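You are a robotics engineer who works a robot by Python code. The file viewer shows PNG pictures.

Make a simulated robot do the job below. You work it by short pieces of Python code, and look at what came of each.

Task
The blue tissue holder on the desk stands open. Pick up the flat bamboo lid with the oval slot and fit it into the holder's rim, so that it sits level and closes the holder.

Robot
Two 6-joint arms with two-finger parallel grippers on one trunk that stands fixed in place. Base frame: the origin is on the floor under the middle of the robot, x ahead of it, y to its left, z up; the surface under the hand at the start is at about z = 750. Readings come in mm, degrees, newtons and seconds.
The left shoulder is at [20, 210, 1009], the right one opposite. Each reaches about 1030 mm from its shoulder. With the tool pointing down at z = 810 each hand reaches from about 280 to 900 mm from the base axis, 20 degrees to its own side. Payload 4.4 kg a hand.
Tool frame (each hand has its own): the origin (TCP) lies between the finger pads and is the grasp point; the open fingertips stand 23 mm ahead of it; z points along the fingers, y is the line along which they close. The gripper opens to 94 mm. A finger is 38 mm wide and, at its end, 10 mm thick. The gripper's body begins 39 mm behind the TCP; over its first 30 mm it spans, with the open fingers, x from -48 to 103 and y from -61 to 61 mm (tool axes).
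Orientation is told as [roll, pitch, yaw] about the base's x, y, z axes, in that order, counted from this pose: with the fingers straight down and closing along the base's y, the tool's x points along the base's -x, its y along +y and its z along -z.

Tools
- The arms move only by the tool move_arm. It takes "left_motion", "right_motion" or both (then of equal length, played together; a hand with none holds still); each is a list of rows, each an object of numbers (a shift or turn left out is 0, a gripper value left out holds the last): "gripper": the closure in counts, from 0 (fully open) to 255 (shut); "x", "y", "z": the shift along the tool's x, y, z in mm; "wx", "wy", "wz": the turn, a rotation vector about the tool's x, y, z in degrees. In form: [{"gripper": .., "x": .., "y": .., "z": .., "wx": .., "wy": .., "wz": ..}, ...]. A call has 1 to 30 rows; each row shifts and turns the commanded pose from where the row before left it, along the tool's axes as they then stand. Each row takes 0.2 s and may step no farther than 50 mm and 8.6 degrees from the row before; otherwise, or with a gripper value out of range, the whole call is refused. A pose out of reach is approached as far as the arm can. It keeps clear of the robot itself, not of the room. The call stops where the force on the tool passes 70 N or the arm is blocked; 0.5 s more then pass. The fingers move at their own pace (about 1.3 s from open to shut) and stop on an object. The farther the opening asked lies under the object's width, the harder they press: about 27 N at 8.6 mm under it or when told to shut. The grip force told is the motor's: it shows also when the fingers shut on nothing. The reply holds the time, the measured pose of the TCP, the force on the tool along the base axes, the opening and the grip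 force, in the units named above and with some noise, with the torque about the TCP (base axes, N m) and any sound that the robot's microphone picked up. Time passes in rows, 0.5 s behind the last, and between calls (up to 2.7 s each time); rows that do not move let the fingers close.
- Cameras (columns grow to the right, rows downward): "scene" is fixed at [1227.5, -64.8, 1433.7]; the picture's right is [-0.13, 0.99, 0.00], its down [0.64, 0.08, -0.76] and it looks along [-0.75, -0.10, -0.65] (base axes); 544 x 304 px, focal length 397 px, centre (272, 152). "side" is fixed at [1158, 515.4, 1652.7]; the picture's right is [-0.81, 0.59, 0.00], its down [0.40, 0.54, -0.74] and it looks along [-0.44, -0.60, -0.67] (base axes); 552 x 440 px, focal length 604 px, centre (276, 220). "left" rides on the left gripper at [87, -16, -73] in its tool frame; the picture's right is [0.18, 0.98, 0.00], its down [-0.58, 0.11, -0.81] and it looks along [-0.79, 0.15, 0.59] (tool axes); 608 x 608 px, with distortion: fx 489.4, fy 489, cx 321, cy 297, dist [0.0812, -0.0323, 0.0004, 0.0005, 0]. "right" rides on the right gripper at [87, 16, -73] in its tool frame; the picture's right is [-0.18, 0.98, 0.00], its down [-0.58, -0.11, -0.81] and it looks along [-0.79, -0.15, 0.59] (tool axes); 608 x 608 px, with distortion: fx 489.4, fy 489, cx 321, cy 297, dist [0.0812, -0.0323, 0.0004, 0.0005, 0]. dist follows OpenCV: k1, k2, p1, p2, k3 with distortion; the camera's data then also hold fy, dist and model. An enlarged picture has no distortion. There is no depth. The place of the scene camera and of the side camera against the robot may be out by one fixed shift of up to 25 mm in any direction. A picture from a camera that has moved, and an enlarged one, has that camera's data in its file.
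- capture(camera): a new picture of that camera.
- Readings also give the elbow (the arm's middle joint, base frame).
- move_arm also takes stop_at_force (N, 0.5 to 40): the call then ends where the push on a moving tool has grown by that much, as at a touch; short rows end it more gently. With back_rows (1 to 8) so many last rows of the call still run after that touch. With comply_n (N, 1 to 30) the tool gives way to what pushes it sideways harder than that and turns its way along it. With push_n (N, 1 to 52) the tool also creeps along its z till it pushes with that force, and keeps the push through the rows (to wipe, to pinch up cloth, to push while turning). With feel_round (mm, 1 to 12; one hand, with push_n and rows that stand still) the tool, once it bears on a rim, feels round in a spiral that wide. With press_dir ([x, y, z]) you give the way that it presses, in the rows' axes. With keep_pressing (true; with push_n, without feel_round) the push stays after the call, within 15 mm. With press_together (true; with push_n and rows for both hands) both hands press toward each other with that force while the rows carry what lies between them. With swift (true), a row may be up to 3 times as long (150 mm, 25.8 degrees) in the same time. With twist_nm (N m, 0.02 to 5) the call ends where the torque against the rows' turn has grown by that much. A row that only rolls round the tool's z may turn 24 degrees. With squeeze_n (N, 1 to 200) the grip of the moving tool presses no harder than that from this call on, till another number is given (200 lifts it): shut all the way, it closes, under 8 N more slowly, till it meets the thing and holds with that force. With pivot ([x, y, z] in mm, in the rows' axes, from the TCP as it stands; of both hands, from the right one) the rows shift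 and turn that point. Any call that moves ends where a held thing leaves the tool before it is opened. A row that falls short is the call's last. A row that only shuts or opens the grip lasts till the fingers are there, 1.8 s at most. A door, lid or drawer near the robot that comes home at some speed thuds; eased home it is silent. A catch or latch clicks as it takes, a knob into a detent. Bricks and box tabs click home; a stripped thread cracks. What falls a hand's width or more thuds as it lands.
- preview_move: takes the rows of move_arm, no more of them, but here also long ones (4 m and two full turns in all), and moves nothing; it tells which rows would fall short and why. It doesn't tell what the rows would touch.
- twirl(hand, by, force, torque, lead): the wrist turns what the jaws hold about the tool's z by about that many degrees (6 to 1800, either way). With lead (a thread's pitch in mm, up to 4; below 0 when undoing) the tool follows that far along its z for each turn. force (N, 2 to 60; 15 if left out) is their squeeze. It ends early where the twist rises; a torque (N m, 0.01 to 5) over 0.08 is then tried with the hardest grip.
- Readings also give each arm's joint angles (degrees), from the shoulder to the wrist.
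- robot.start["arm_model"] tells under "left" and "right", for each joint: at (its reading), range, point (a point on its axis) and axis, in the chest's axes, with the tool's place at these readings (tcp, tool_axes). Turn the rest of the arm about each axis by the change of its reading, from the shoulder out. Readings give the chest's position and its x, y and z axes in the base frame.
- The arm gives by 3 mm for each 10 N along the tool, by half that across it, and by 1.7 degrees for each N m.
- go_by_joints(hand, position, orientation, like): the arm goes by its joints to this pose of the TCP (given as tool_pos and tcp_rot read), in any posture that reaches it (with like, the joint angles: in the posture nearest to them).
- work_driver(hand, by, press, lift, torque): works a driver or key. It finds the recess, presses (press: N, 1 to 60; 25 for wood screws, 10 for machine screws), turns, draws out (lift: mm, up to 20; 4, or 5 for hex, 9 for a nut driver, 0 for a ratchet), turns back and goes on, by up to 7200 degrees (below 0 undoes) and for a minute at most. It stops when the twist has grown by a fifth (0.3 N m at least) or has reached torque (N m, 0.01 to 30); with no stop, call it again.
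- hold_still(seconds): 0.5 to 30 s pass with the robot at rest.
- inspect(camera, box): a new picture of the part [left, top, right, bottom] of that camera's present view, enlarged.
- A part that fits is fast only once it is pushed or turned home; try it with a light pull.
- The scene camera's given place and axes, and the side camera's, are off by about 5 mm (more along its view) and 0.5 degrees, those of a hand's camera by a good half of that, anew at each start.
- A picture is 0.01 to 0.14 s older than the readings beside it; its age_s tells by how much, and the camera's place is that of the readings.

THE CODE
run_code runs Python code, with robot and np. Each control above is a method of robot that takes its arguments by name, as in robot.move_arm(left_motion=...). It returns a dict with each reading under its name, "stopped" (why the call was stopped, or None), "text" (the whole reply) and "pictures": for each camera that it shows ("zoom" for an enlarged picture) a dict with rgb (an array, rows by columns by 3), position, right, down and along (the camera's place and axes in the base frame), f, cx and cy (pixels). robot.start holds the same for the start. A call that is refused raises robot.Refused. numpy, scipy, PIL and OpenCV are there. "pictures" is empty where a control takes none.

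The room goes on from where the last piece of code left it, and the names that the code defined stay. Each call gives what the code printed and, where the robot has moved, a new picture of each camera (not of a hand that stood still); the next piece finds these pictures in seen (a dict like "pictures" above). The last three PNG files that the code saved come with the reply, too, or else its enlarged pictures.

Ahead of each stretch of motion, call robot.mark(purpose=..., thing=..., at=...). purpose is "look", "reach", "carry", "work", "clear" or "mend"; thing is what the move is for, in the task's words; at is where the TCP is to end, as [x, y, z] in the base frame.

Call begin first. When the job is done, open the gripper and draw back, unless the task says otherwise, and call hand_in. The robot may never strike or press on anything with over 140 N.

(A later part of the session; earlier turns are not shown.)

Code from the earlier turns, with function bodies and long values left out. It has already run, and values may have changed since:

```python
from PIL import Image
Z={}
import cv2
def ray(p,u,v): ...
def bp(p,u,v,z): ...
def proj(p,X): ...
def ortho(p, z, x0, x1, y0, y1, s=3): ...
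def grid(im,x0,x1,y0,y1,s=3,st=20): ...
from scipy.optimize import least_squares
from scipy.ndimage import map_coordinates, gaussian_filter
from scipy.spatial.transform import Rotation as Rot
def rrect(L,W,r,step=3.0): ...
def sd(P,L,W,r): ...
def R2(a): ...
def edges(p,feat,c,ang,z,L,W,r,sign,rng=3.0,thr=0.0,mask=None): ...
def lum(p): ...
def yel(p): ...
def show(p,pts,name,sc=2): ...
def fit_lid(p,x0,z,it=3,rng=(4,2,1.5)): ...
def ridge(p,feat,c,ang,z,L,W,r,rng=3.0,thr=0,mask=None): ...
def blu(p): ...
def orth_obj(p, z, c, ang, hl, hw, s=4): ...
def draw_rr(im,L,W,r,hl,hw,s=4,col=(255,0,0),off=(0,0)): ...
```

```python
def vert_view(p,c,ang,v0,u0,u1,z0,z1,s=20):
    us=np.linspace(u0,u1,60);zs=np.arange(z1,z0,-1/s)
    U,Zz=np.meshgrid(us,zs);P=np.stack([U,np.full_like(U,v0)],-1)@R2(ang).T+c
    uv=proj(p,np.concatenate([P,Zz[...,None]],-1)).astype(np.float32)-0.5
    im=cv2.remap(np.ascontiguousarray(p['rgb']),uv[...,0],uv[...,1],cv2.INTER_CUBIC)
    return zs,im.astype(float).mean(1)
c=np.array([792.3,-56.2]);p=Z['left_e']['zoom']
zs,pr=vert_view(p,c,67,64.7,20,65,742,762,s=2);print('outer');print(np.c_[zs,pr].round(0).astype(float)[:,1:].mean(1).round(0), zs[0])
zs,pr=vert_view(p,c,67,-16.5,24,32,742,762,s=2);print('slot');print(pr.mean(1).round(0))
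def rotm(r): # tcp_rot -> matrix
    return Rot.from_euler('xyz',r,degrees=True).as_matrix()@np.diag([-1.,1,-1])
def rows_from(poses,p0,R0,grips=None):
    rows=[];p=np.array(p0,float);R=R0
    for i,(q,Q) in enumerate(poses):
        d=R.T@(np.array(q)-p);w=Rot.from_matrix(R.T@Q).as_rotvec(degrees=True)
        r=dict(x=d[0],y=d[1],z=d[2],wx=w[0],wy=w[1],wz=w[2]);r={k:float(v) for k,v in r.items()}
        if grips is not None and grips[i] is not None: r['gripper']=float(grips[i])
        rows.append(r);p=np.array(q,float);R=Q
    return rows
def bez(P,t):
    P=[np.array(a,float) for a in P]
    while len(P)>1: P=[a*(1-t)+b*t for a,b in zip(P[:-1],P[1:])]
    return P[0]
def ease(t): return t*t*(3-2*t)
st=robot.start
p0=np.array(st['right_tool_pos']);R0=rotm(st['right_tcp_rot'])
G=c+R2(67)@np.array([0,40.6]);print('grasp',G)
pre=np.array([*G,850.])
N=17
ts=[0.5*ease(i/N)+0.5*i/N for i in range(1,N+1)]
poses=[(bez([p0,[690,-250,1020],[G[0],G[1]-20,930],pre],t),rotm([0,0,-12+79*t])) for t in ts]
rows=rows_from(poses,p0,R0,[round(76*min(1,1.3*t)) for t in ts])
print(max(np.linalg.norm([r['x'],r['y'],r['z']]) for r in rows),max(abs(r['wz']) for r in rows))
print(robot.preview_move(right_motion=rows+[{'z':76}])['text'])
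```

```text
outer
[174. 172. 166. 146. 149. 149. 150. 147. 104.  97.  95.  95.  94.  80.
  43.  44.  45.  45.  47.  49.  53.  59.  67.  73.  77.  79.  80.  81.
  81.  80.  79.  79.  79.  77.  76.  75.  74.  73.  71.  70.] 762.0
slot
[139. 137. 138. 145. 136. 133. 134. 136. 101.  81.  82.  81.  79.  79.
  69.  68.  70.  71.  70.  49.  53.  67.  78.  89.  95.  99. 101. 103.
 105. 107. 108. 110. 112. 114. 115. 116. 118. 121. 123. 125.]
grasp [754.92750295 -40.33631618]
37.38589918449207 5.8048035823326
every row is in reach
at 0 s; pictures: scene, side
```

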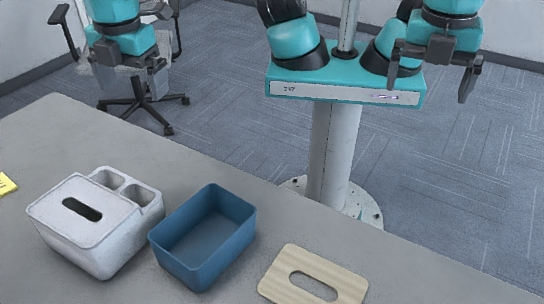

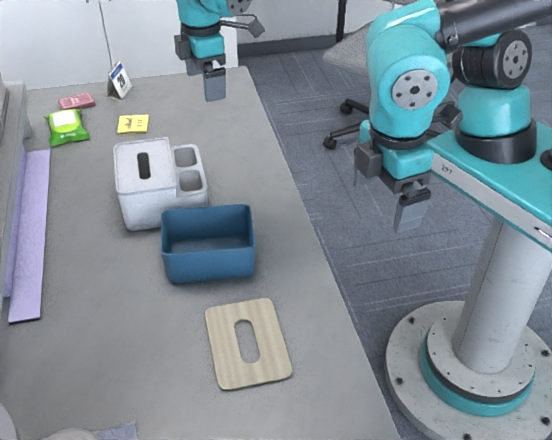

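```python
pre=np.array([*G,815.])
N=17
ts=[0.5*ease(i/N)+0.5*i/N for i in range(1,N+1)]
poses=[(bez([p0,[690,-250,1020],[G[0],G[1]-10,940],pre],t),rotm([0,0,-12+79*ease(min(1,t*1.0))*0.3+79*t*0.7])) for t in ts]
rows=rows_from(poses,p0,R0,[round(76*min(1,1.3*t)) for t in ts])
print(max(np.linalg.norm([r['x'],r['y'],r['z']]) for r in rows),max(abs(r['wz']) for r in rows))
robot.mark(purpose='reach',thing='bamboo lid',at=[float(v) for v in pre])
r=robot.move_arm(right_motion=rows);print(r['text'])
cmd_p,cmd_R=poses[-1]
```

```text
38.27266985724169 6.670823017796542
time: 3.9
left_tool_pos: [644.6, 86.3, 1126.1]
left_tcp_rot: [0.0, 0.0, -11.9]
left_wrist_force: [0.5, -0.1, -0.4]
left_wrist_torque: [-0.01, 0.01, 0.0]
left_grip_width: 94.2
left_grip_force: 0.1
left_joint angles: [-25.0, 35.2, 0.0, 84.0, -19.3, 70.5, 21.0]
left_elbow: [295.6, 212.8, 1388.7]
right_tool_pos: [753.1, -40.0, 812.7]
right_tcp_rot: [0.1, 0.2, 67.1]
right_wrist_force: [-0.6, 0.1, -0.6]
right_wrist_torque: [0.01, -0.04, -0.03]
right_grip_width: 66.7
right_grip_force: 0.1
right_joint angles: [-16.7, 66.4, 0.0, 71.1, -25.0, 51.5, -33.1]
right_elbow: [447.3, -141.0, 1192.2]
right joints allow a turn about the tool's z of: [200.0, -140.0]
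chest position: [-1.1, 0.3, 1009.1]
chest axes: [[1.0, 0.0, 0.0], [0.0, 1.0, 0.0], [0.0, 0.0, 1.0]]
at 4 s; pictures: scene, right, side
```

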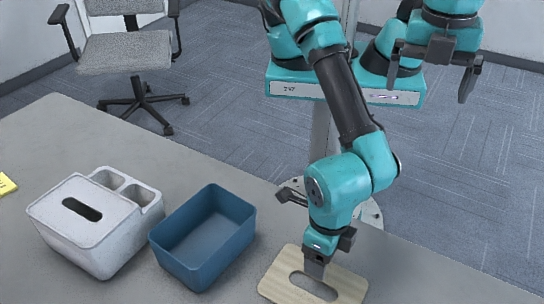

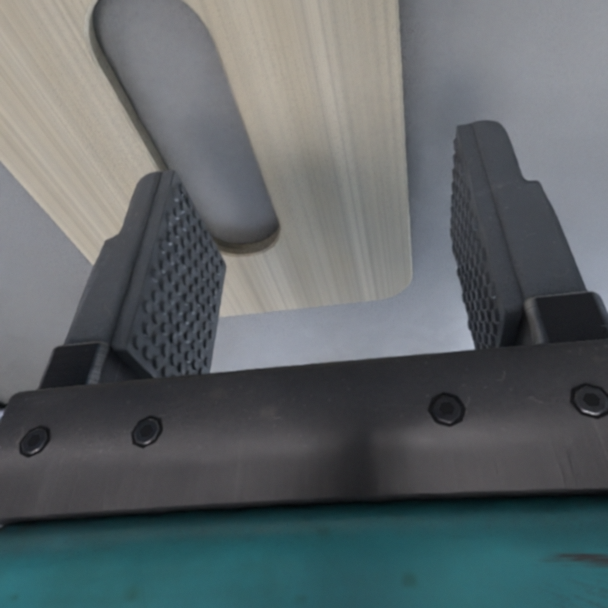

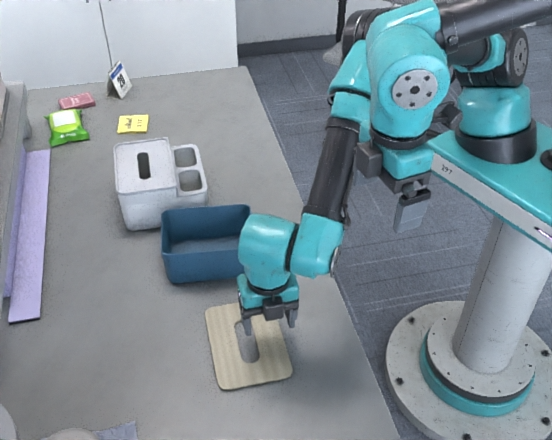

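```python
pA=seen['right'];rA=r
print({a:(b if a!='rgb' else b.shape) for a,b in pA.items()})
F=yel(pA)
for z in [753,757,761]:
    x=np.array([792.3,-56.2,67,180,130,16.5,98,33.])
    for rng in (5,2,1.5):
        e1=edges(pA,F,x[:2],x[2],z,x[3],x[4],x[5],-1,rng,6)
        e2=edges(pA,F,x[:2],x[2],z,x[6],x[7],x[7]/2,1,rng,6)
        def keep(e): 
            fing=(e[:,0]>85)&(e[:,0]<232)&(e[:,1]>160)&~((e[:,0]<102)&(e[:,1]<235))
            return e[~fing]
        e1=keep(e1);e2=keep(e2)
        B1=bp(pA,e1[:,0],e1[:,1],z)[:,:2];B2=bp(pA,e2[:,0],e2[:,1],z)[:,:2]
        def res(x):
            return np.r_[sd((B1-x[:2])@R2(x[2]),x[3],x[4],x[5]),sd((B2-x[:2])@R2(x[2]),x[6],x[7],x[7]/2)]
        s=least_squares(res,x,loss='soft_l1',f_scale=0.3);x=s.x
    print(z,x.round(2),np.median(abs(s.fun)))
show(pA,[e1,e2],'a.png');
```

```text
{'position': array([ 704.6, -113.4,  887.7]), 'right': array([-0.8343,  0.5513,  0.001 ]), 'down': array([0.3276, 0.4944, 0.8051]), 'along': array([ 0.4434,  0.672 , -0.5931]), 'f': 489.4, 'cx': 321.0, 'cy': 297.0, 'fy': 489.0, 'dist': array([ 0.0812, -0.0323,  0.0004,  0.0005,  0.    ]), 'model': 'radial', 'age_s': 0.039, 'rgb': (608, 608, 3)}
753 [793.93 -49.21  67.24 186.17 132.31  17.19  99.89  33.61] 0.0699817756840666
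757 [799.75 -30.89  67.18 137.17 128.38  16.68 140.38  32.52] 0.06428551963737306
761 [788.39 -53.52  67.19 176.61 124.4   16.18  95.13  31.52] 0.05714782882269631
at 4 s; pictures: a.png
```

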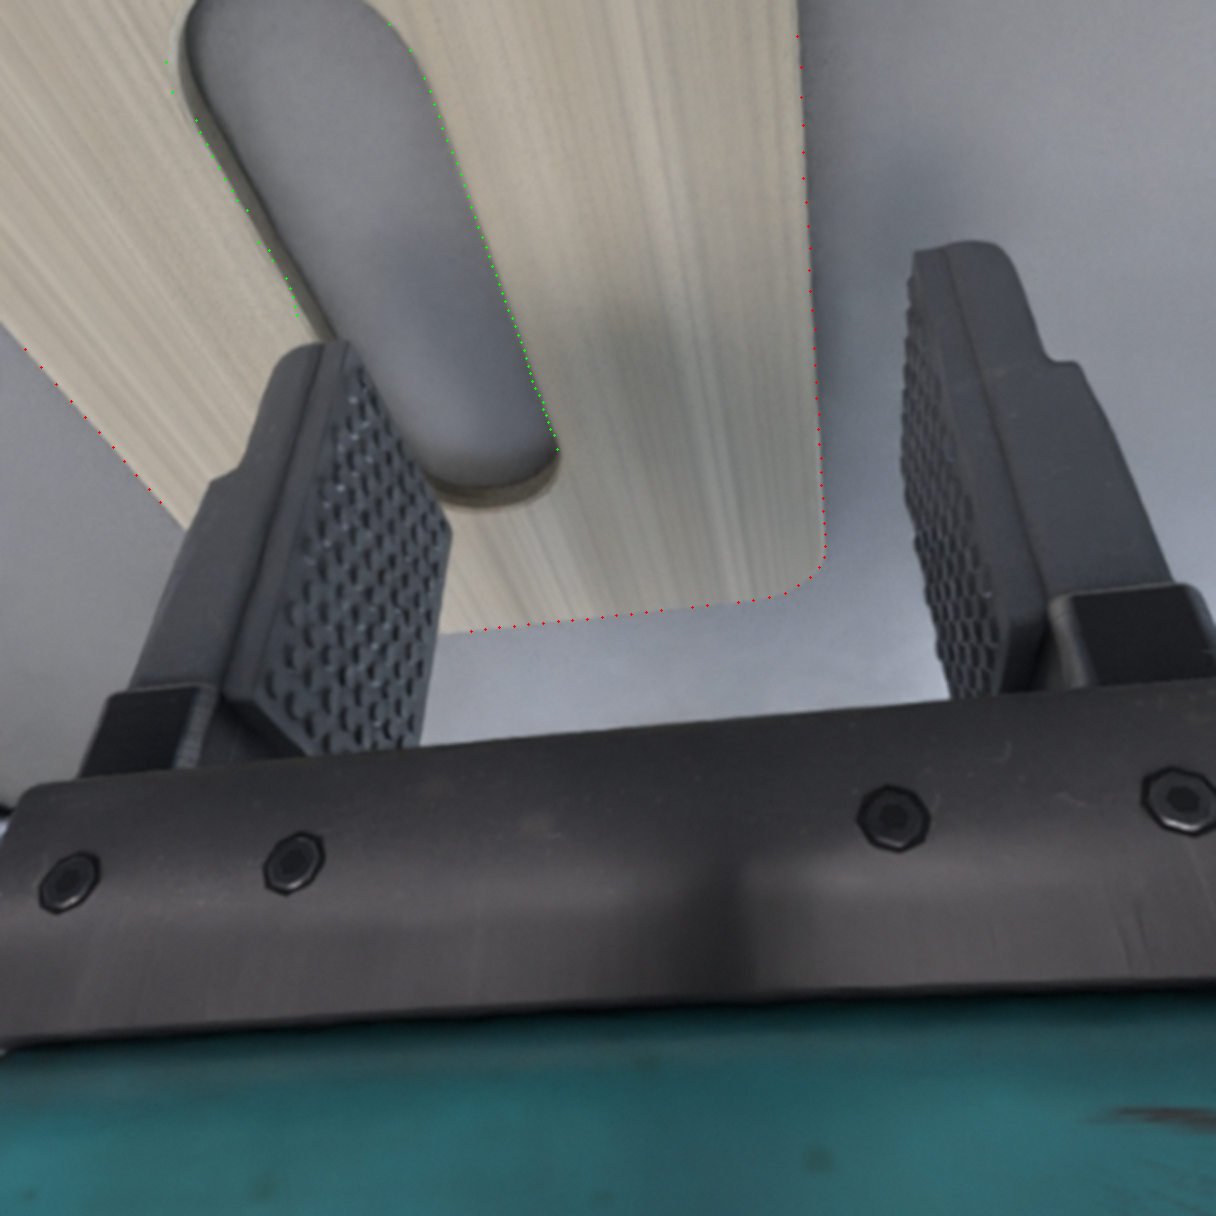

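```python
cp=robot.capture(camera='right');print(cp['text'][:600]);pB=cp['pictures']['right'];print(pB['position'])
def toolcam(p,r,h='right'):
    R=rotm(r[h+'_tcp_rot']);t=np.array(r[h+'_tool_pos'])
    q=dict(p);q['position']=R.T@(p['position']-t)
    for k in ('right','down','along'): q[k]=R.T@p[k]
    return q
tA=toolcam(pA,rA);print({k:np.round(tA[k],3) for k in ('position','right','down','along')})
zf=robot.inspect(camera='right',box=[90,100,560,400])['pictures']['zoom']
tz=toolcam(zf,rA)
w=66.7/2
im=cv2.resize(zf['rgb'],None,fx=2,fy=2,interpolation=cv2.INTER_CUBIC)
for sy in (-1,1):
    pts=[[19,sy*w,-23],[19,sy*w,23],[-19,sy*w,23],[-19,sy*w,-23]]
    uv=proj(tz,pts)*2
    cv2.polylines(im,[uv.astype(np.int32)],True,(255,0,0),1)
    uv=proj(tz,[[19,sy*w,23],[19,sy*(w+10),23],[19,sy*(w+10),10]])*2
    cv2.polylines(im,[uv.astype(np.int32)],False,(0,255,0),1)
Image.fromarray(im).save('fing.png')
```

```text
taken
[ 704.6 -113.4  887.7]
{'position': array([ 86.749,  16.246, -74.669]), 'right': array([-0.183,  0.983,  0.   ]), 'down': array([-0.58 , -0.108, -0.807]), 'along': array([-0.794, -0.148,  0.59 ])}
at 4 s; pictures: fing.png
```

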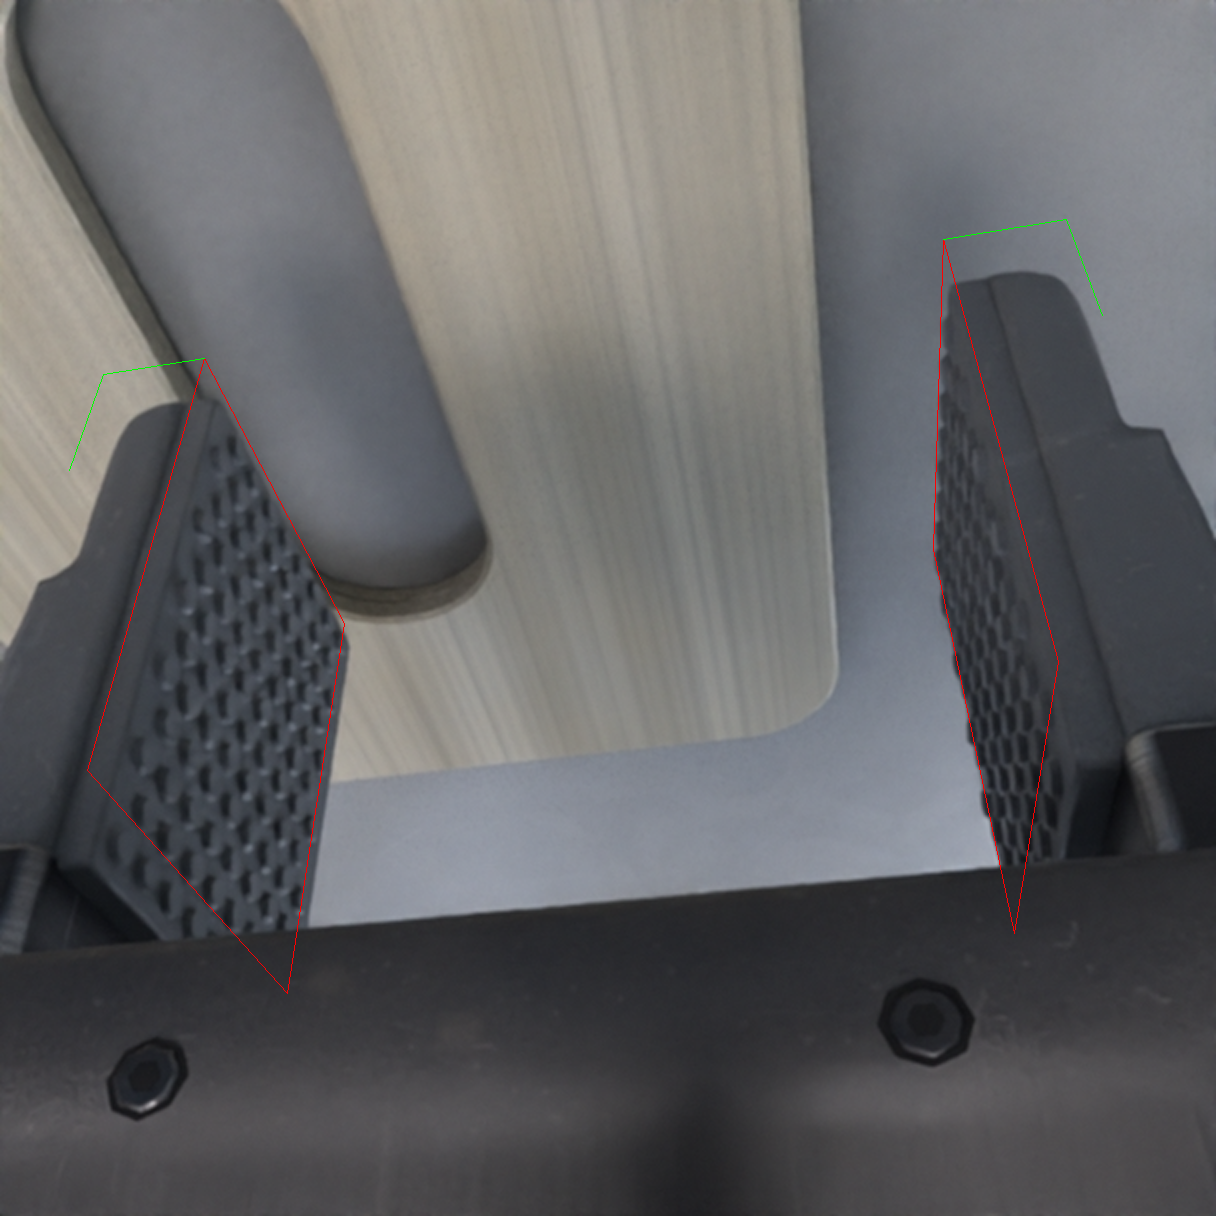

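```python
c=np.array([792.0,-53.0]);ang=67.1
G=c+R2(ang)@np.array([0,40.6]);Rg=rotm([0,0,ang])
zs=[807,798,790,784,780,777.5,776,774.7,773.5,772.3,771.1,770,769,768]
poses=[(np.r_[cmd_p[:2]+(G-cmd_p[:2])*min(1,(i+1)/3),z],Rg) for i,z in enumerate(zs)]
rows=rows_from(poses,cmd_p,cmd_R)
robot.mark(purpose='reach',thing='bamboo lid',at=[float(G[0]),float(G[1]),773.])
r=robot.move_arm(right_motion=rows,stop_at_force=3)
def brief(r): print('stopped:',r['stopped']);print('\n'.join(l for l in r['text'].split('\n') if not l.startswith(('left','chest'))))
brief(r)
```

```text
stopped: stopped in row 12 (right hand): the force on the tool changed by as much as was asked; the commanded pose now lies on the row's line, as far along as the tool got
time: 7.2
right_tool_pos: [753.7, -36.2, 773.4]
right_tcp_rot: [0.0, 0.2, 67.0]
right_wrist_force: [0.2, -0.4, 0.1]
right_wrist_torque: [0.0, 0.02, -0.01]
right_grip_width: 66.7
right_grip_force: 0.1
right_joint angles: [-15.9, 69.6, 0.0, 70.6, -26.2, 48.7, -32.1]
right_elbow: [455.5, -136.6, 1169.6]
right joints allow a turn about the tool's z of: [200.0, -140.0]
stopped in row 12 (right hand): the force on the tool changed by as much as was asked; the commanded pose now lies on the row's line, as far along as the tool got
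at 7 s; pictures: scene, right, side
```

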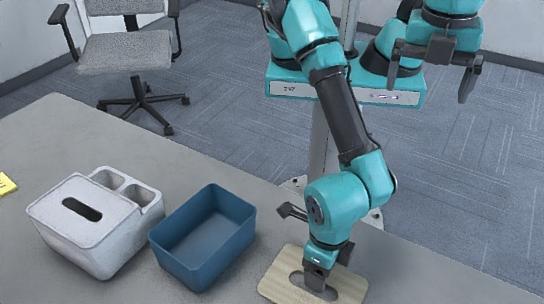

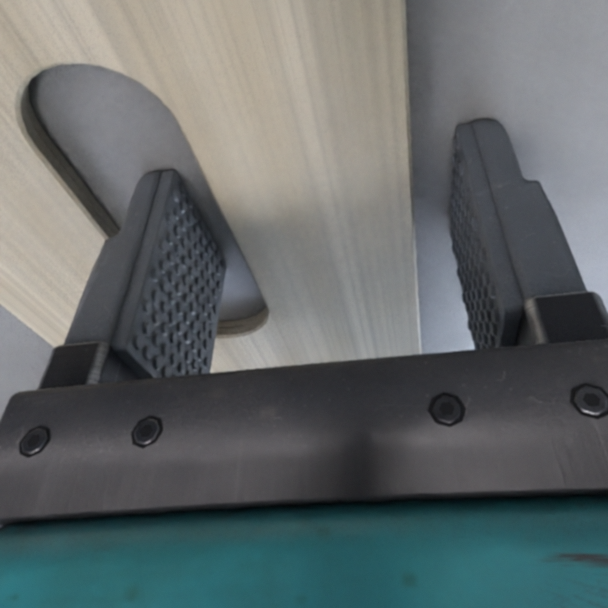

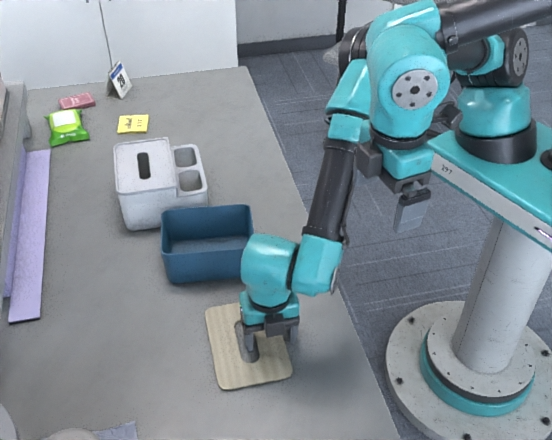

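```python
pC=seen['right'];rC=r
print(pC['position'],pC['along'])
def campose(p):
    # TCP pose from the camera's own place, by the nominal mount
    Cw=np.c_[p['right'],p['down'],p['along']];Ct=np.c_[tA['right'],tA['down'],tA['along']]
    R=Cw@np.linalg.inv(Ct);return p['position']-R@np.array([87,16,-73.]),R
for q in (st['pictures']['right'],pA,pC):
    t,R=campose(q);print(t.round(1),Rot.from_matrix(R@np.diag([-1.,1,-1])).as_euler('xyz',degrees=True).round(2))
def ntool(p):
    t,R=campose(p);q=dict(p);q['position']=R.T@(p['position']-t)
    for k in ('right','down','along'): q[k]=R.T@p[k]
    return q
tC=ntool(pC)
for z in (14,16,18):
    print(z,bp(tC,np.array([407,410,414,419,190,215,250,66,252]),np.array([20,150,250,340,147,198,272,64,335]),z)[:,:2].round(1).tolist())
zz=robot.inspect(camera='right',box=[10,40,510,400])
```

```text
[ 704.4 -110.   846.4] [ 0.4449  0.6698 -0.5945]
[ 642.1 -393.5 1084.4] [  0.02   0.04 -11.98]
[753.  -39.7 814.4] [ 0.1  0.2 67.1]
[752.9 -36.5 772.9] [6.000e-02 3.100e-01 6.697e+01]
14 [[44.7, 22.8], [18.5, 22.4], [-13.7, 22.3], [-60.6, 22.5], [27.7, -23.1], [13.3, -23.1], [-14.6, -23.3], [47.9, -37.8], [-47.1, -32.6]]
16 [[43.8, 22.9], [16.9, 22.6], [-16.0, 22.5], [-63.9, 22.6], [26.3, -24.0], [11.6, -24.0], [-17.0, -24.2], [47.0, -39.0], [-50.2, -33.7]]
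18 [[42.8, 23.1], [15.4, 22.7], [-18.4, 22.6], [-67.3, 22.8], [24.9, -24.9], [9.9, -24.9], [-19.3, -25.1], [46.1, -40.2], [-53.2, -34.8]]
at 7 s; pictures: 021_zoom.png
```

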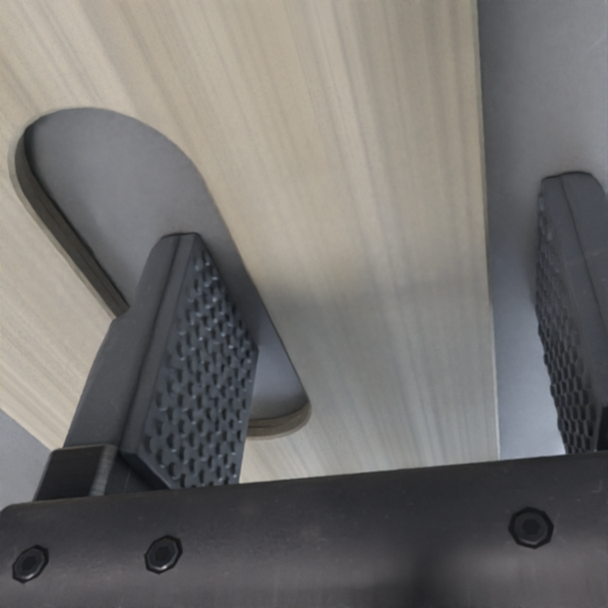

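```python
robot.mark(purpose='reach',thing='bamboo lid',at=[753.7,-36.2,773.6])
r=robot.move_arm(right_motion=[{'gripper':255}],squeeze_n=16);brief(r)
```

```text
stopped: None
time: 8.3
right_tool_pos: [753.7, -36.3, 773.4]
right_tcp_rot: [0.0, 0.2, 67.0]
right_wrist_force: [0.4, 0.0, 0.6]
right_mean force: [0.1, 0.09, 0.37]
right_wrist_torque: [0.07, 0.06, 0.03]
right_grip_width: 48.0
right_grip_force: 15.8
right_joint angles: [-15.9, 69.6, 0.0, 70.7, -26.2, 48.6, -32.1]
right_elbow: [455.5, -136.6, 1169.6]
right joints allow a turn about the tool's z of: [200.0, -140.0]
at 8 s; pictures: scene, right, side
```

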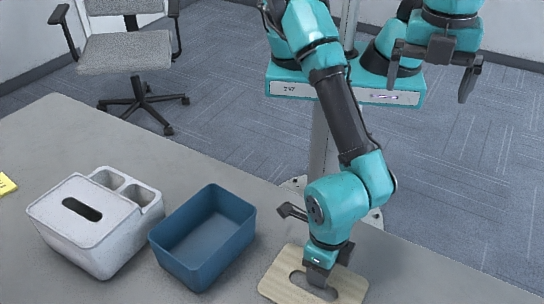

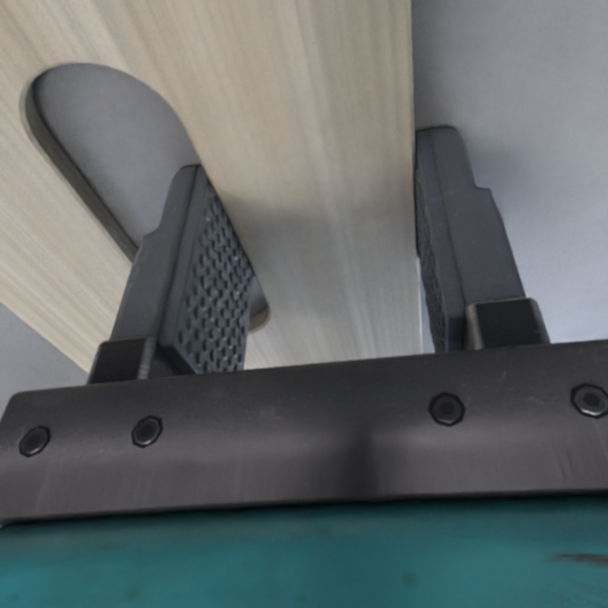

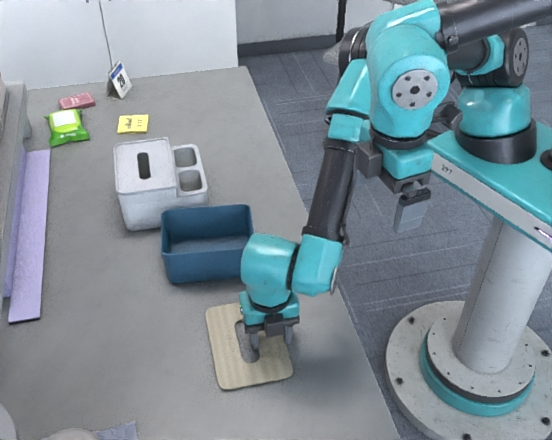

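```python
pD=seen['right'];rD=r
Z['side_l2']=robot.inspect(camera='side',box=[185,285,315,400])['pictures']
# white box height from the scene / side pictures (corner of its lid)
ps,pc=st['pictures']['side'],st['pictures']['scene']
for z in (840,850,860,870):
    print(z,bp(ps,np.array(116.),np.array(193.),z).round(0),bp(pc,np.array(88.),np.array(249.),z).round(0))
tcp0=np.array([753.5,-36.3,773.4]);off=np.array([1.0,-40.7])  # lid centre in the yaw frame
c0=tcp0[:2]+R2(67)@off;H=np.array([735.0,-269.5]);Hang=-29.2;zh=773.4+91.7+14
N=24;poses=[];log=[]
for i in range(1,N+1):
    t=ease(i/N)*0.6+0.4*i/N
    q=bez([[*c0,773.4],[*c0,900],[c0[0]-10,c0[1]-30,935],[*H,935],[*H,zh]],t)
    u=np.clip((t-0.12)/0.78,0,1);a=67+(Hang-67)*(0.5*ease(u)+0.5*u)
    poses.append((np.r_[q[:2]-R2(a)@off,q[2]],rotm([0,0,a])))
    P,_=rrect(181,130,16.5);Pw=P@R2(a).T+q[:2]
    d=sd((Pw-H)@R2(Hang),181,130,16.5).min();vmin=((Pw-H)@R2(Hang))[:,1].min()
    log.append([i,q[2]-23.4,a,d,vmin])
print(np.round(log,0))
rows=rows_from(poses,tcp0,rotm([0,0,67.0]))
print(max(np.linalg.norm([r['x'],r['y'],r['z']]) for r in rows),max(abs(r['wz']) for r in rows))
print(robot.preview_move(right_motion=rows)['text'])
```

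```text
840 [ 851. -472.  840.] [ 846. -446.  840.]
850 [ 854. -460.  850.] [ 852. -440.  850.]
860 [ 858. -448.  860.] [ 859. -433.  860.]
870 [ 862. -436.  870.] [ 865. -427.  870.]
[[  1. 760.  67.  60. 123.]
 [  2. 772.  67.  59. 122.]
 [  3. 785.  67.  58. 121.]
 [  4. 800.  67.  57. 120.]
 [  5. 815.  65.  55. 119.]
 [  6. 829.  61.  52. 117.]
 [  7. 843.  57.  43. 108.]
 [  8. 855.  51.  31.  96.]
 [  9. 866.  44.  17.  82.]
 [ 10. 876.  37.   1.  66.]
 [ 11. 884.  29. -15.  50.]
 [ 12. 889.  20. -31.  34.]
 [ 13. 893.  12. -43.  18.]
 [ 14. 895.   4. -50.   3.]
 [ 15. 895.  -4. -59. -10.]
 [ 16. 894. -10. -65. -22.]
 [ 17. 891. -16. -56. -33.]
 [ 18. 887. -22. -40. -42.]
 [ 19. 882. -25. -25. -49.]
 [ 20. 877. -28. -13. -54.]
 [ 21. 871. -29.  -6. -59.]
 [ 22. 865. -29.  -2. -63.]
 [ 23. 860. -29.  -0. -65.]
 [ 24. 856. -29.  -0. -65.]]
18.88554284203144 8.319746717475683
every row is in reach
at 8 s; pictures: scene, side, 024_zoom.png
```

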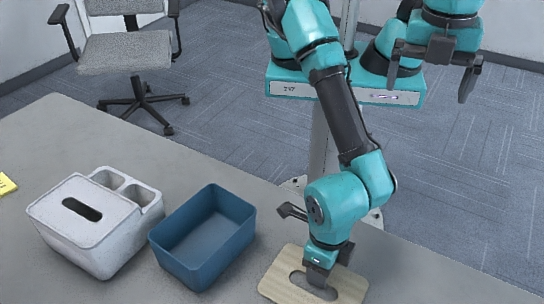

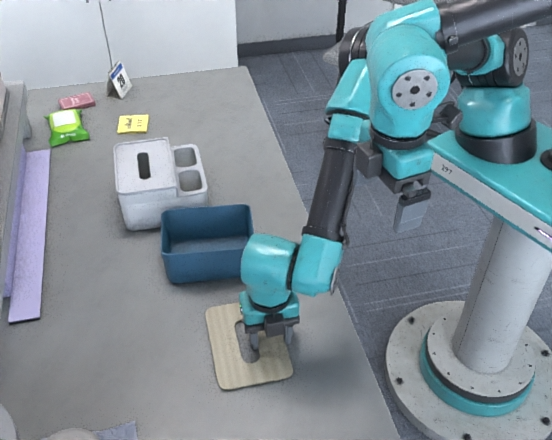

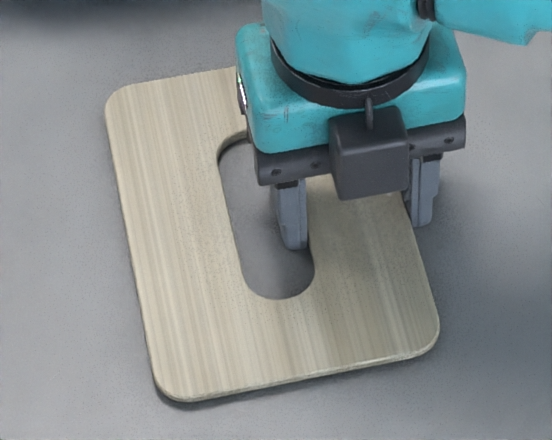

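```python
robot.mark(purpose='carry',thing='bamboo lid',at=[float(v) for v in poses[-1][0]])
r=robot.move_arm(right_motion=rows);brief(r);cmd_p,cmd_R=poses[-1];print(cmd_p)
```

```text
stopped: None
time: 13.4
right_tool_pos: [754.2, -233.1, 880.3]
right_tcp_rot: [-0.2, -0.2, -28.8]
right_wrist_force: [-0.1, 0.5, -1.2]
right_wrist_torque: [0.03, -0.04, -0.03]
right_grip_width: 48.0
right_grip_force: 15.5
right_joint angles: [-4.5, 54.3, 0.0, 76.2, -25.3, 53.9, 49.1]
right_elbow: [421.4, -262.4, 1245.4]
right joints allow a turn about the tool's z of: [120.0, -220.0]
[ 753.98296605 -233.4842118   879.1       ]
at 13 s; pictures: scene, right, side
```

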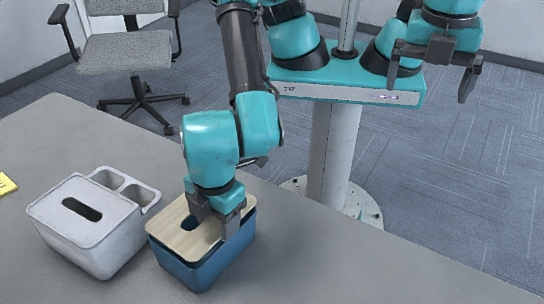

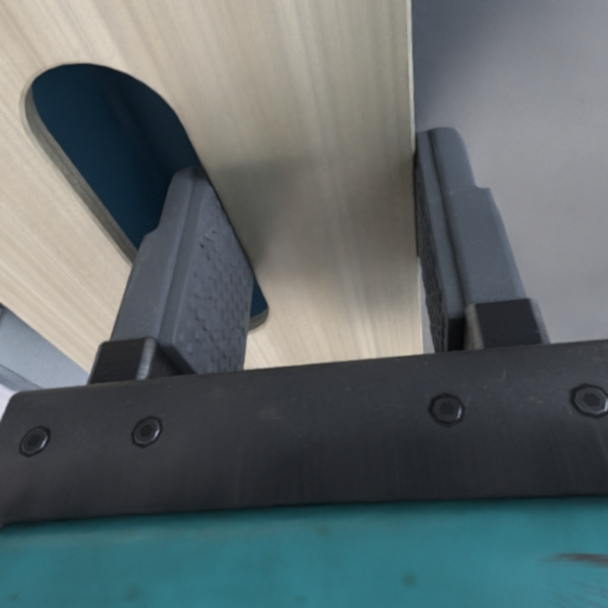

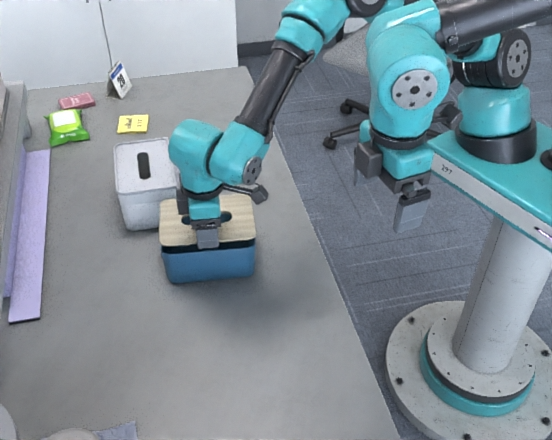

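```python
rE=r;pE=seen['right']
Z['side_v']=robot.inspect(camera='side',box=[152,186,264,276])['pictures']
Z['scene_v']=robot.inspect(camera='scene',box=[138,168,264,280])['pictures']
Z['scene_v2']=robot.inspect(camera='scene',box=[138,212,238,272])['pictures']
```

```text
at 13 s; pictures: 029_zoom.png, 030_zoom.png, 031_zoom.png
```

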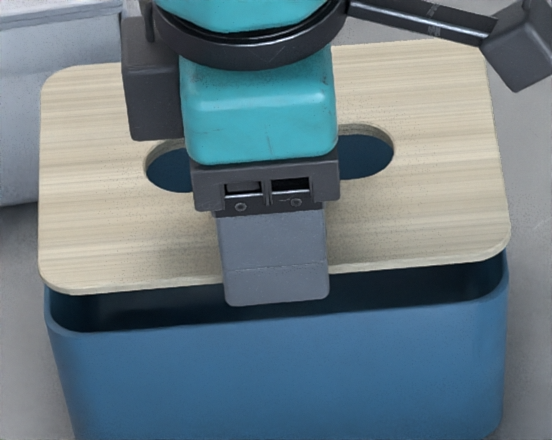

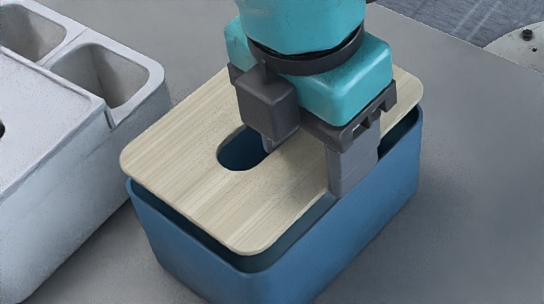

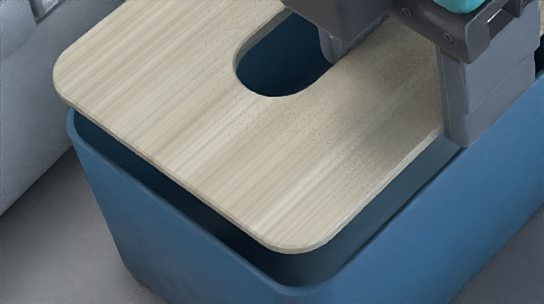

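```python
def fit_outline(items,x0,fixed=None,rngs=(3,1.5,1.2)):
    # items: (picture, feature, z, inset, sign, mask, thr);  x = cx,cy,ang,L,W,r
    x=np.array(x0,float);free=[i for i in range(6) if not fixed or i not in fixed]
    for rng in rngs:
        E=[];B=[]
        for p,F,z,ins,sg,mask,thr in items:
            e=edges(p,F,x[:2],x[2],z,x[3]-2*ins,x[4]-2*ins,x[5]-ins,sg,rng,thr,mask)
            E.append(e);B.append((bp(p,e[:,0],e[:,1],z)[:,:2],ins))
        def res(v):
            y=x.copy();y[free]=v
            return np.concatenate([sd((b-y[:2])@R2(y[2]),*y[3:])+ins for b,ins in B])
        s=least_squares(res,x[free],loss='cauchy',f_scale=0.25);x[free]=s.x
    return x,np.median(abs(s.fun)),E
def facing(p,c,ang,sign,m=0.0):
    d=(p['position'][:2]-np.array(c))@R2(ang);d/=np.linalg.norm(d)
    return lambda P,N:(N@d)*sign>m
zr=841.7
# holder rim: inner edge (bright rim against darker inside), from the pictures before the carry
res_h={};ims=[]
for k,c in [('side_h6',(753.3,-263.6)),('scene_h6',(760.3,-255.8))]:
    p=Z[k]['zoom'];Fl=gaussian_filter(p['rgb'][...,2].astype(float),0.7)
    x=np.array([*c,-29.2,178.6,128.1,15.3])
    for rng in (2.5,1.5):
        e=ridge(p,gaussian_filter(p['rgb'][...,2].astype(float)*1.0-0.6*p['rgb'][...,0],1.2),x[:2],x[2],zr,*x[3:],rng=rng)
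        B=bp(p,e[:,0],e[:,1],zr)[:,:2]
        s=least_squares(lambda y:sd((B-y[:2])@R2(y[2]),*y[3:]),x,loss='cauchy',f_scale=0.25);x=s.x
    print(k,'ridge',x.round(2),np.median(abs(s.fun)).round(2),len(e))
    res_h[k]=x
    im=orth_obj(p,zr,x[:2],x[2],100,75,s=6);draw_rr(im,x[3]+2.5,x[4]+2.5,x[5]+1.25,100,75,6);draw_rr(im,x[3]-2.5,x[4]-2.5,x[5]-1.25,100,75,6,(255,255,0));Image.fromarray(im).save(k+'.png')
```

```text
side_h6 ridge [ 754.   -263.2   -29.56  177.62  127.78   15.1 ] 0.23 132
scene_h6 ridge [ 761.58 -254.73  -29.74  176.72  126.93   13.  ] 0.27 141
at 13 s; pictures: side_h6.png, scene_h6.png
```

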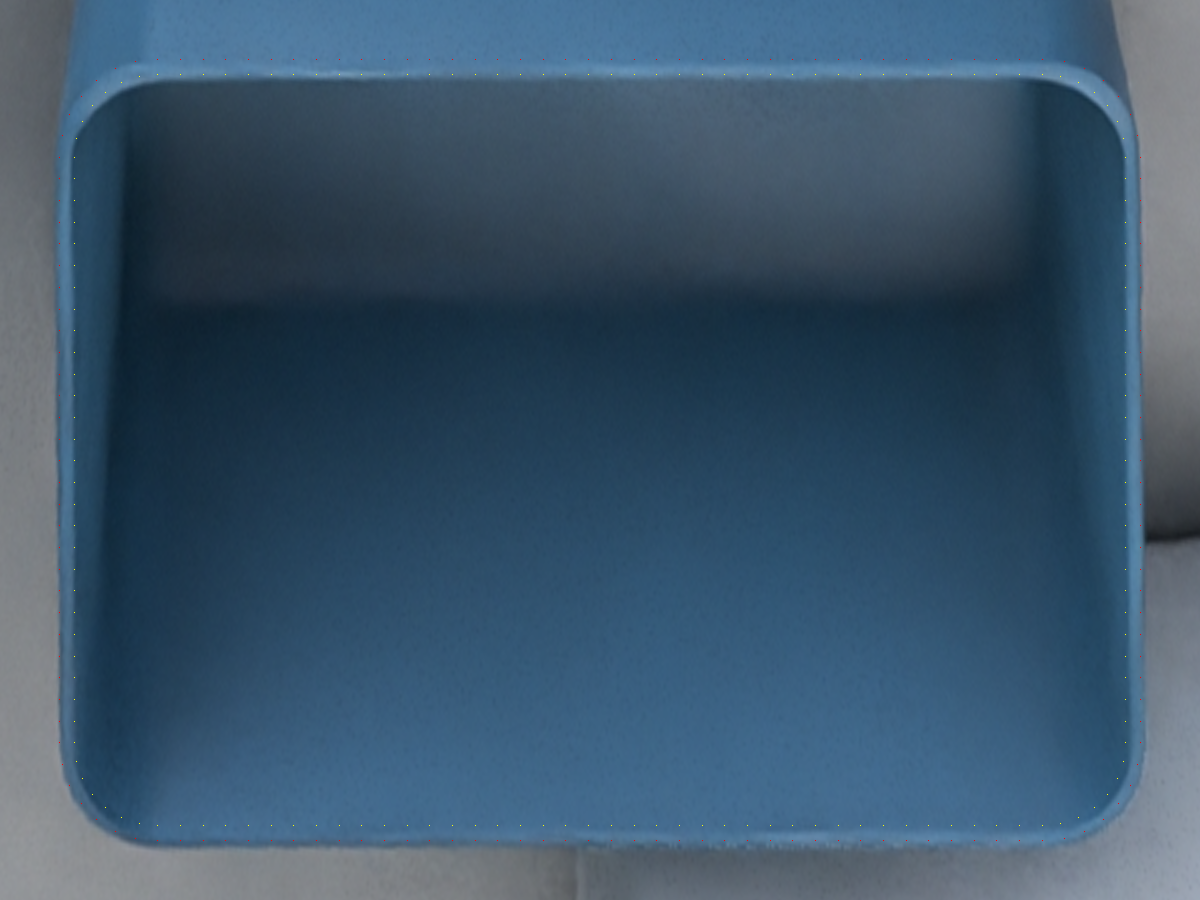

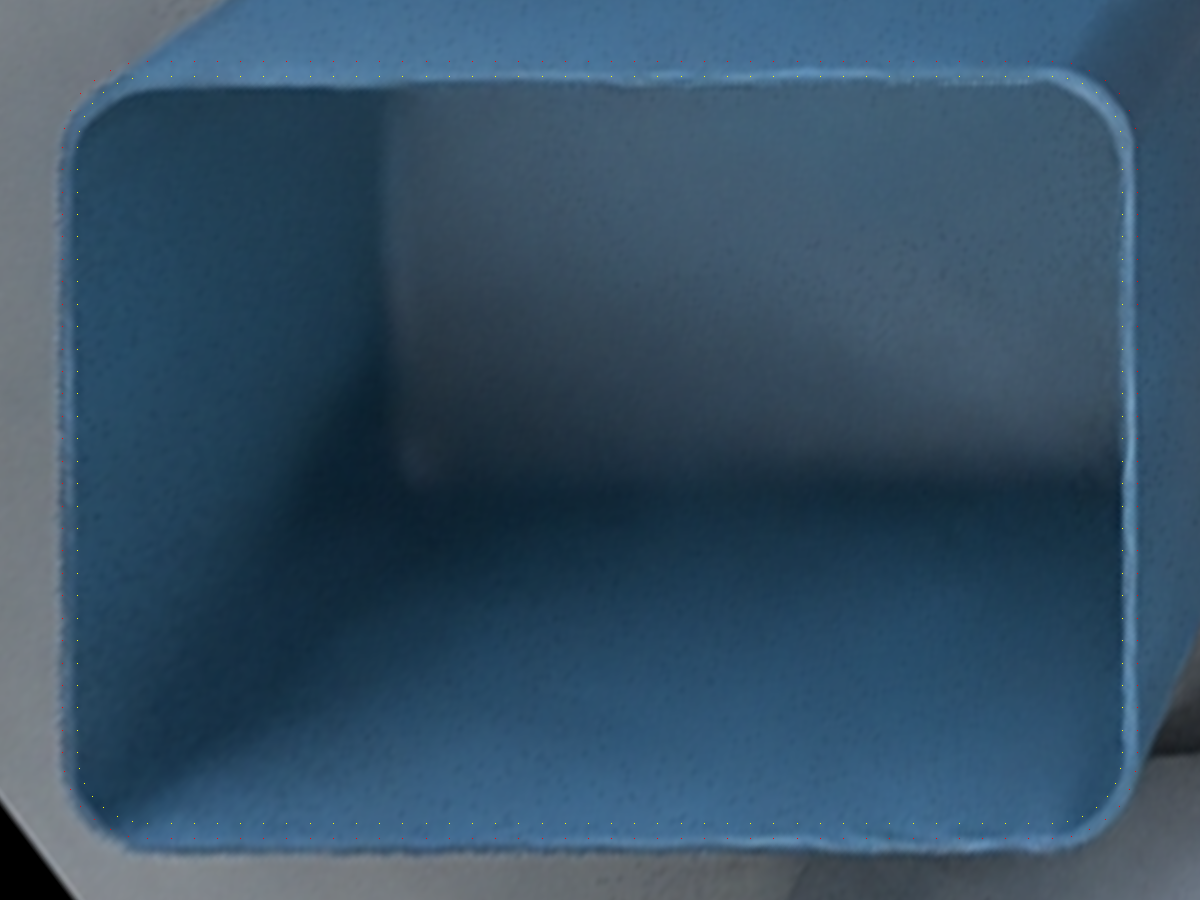

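```python
ims=[]
for k in ['side_h6','scene_h6']:
    p=Z[k]['zoom'];x0=res_h[k].copy();x0[3:]=[180.7,130.7,16.5]
    Fb=gaussian_filter(p['rgb'][...,2].astype(float),0.7);Fr=gaussian_filter(p['rgb'][...,0].astype(float),0.7)
    items=[(p,blu(p),zr,0,-1,facing(p,x0[:2],x0[2],-1,-0.15),5),(p,Fb,zr,2.5,1,facing(p,x0[:2],x0[2],1,-0.15),5)]
    x,m,E=fit_outline(items,x0,fixed=[5],rngs=(2.5,1.5,1.2));print(k,x.round(2),m.round(2),[len(e) for e in E]);res_h[k+'e']=x
    ims.append(show(p,E,None))
zl=864
res_l={}
for k,c in [('side_v',res_h['side_h6e']),('scene_v',res_h['scene_h6e'])]:
    p=Z[k]['zoom'];x0=np.array([c[0]+1,c[1]+1.5,-29,180.5,130.3,16.5]);F=yel(p)
    items=[(p,F,zl-0.4,0,-1,facing(p,x0[:2],x0[2],-1,0),6),(p,F,zl-3.6,0,-1,facing(p,x0[:2],x0[2],1,0),6)]
    x,m,E=fit_outline(items,x0,fixed=[5],rngs=(5,2,1.2));print(k,x.round(2),m.round(2),[len(e) for e in E]);res_l[k]=x
    show(p,E,k+'.png')
Image.fromarray(np.vstack([ims[0][:,:1088],ims[1]])).save('hh.png')
```

```text
side_h6 [ 753.62 -263.92  -29.4   180.74  130.46   16.5 ] 0.15 [108, 108]
scene_h6 [ 760.55 -256.16  -29.57  179.68  130.23   16.5 ] 0.17 [81, 81]
side_v [ 750.33 -268.05  -29.34  182.34  132.41   16.5 ] 0.16 [53, 70]
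scene_v [ 756.28 -257.12  -29.32  180.87  132.26   16.5 ] 0.11 [35, 66]
at 13 s; pictures: side_v.png, scene_v.png, hh.png
```

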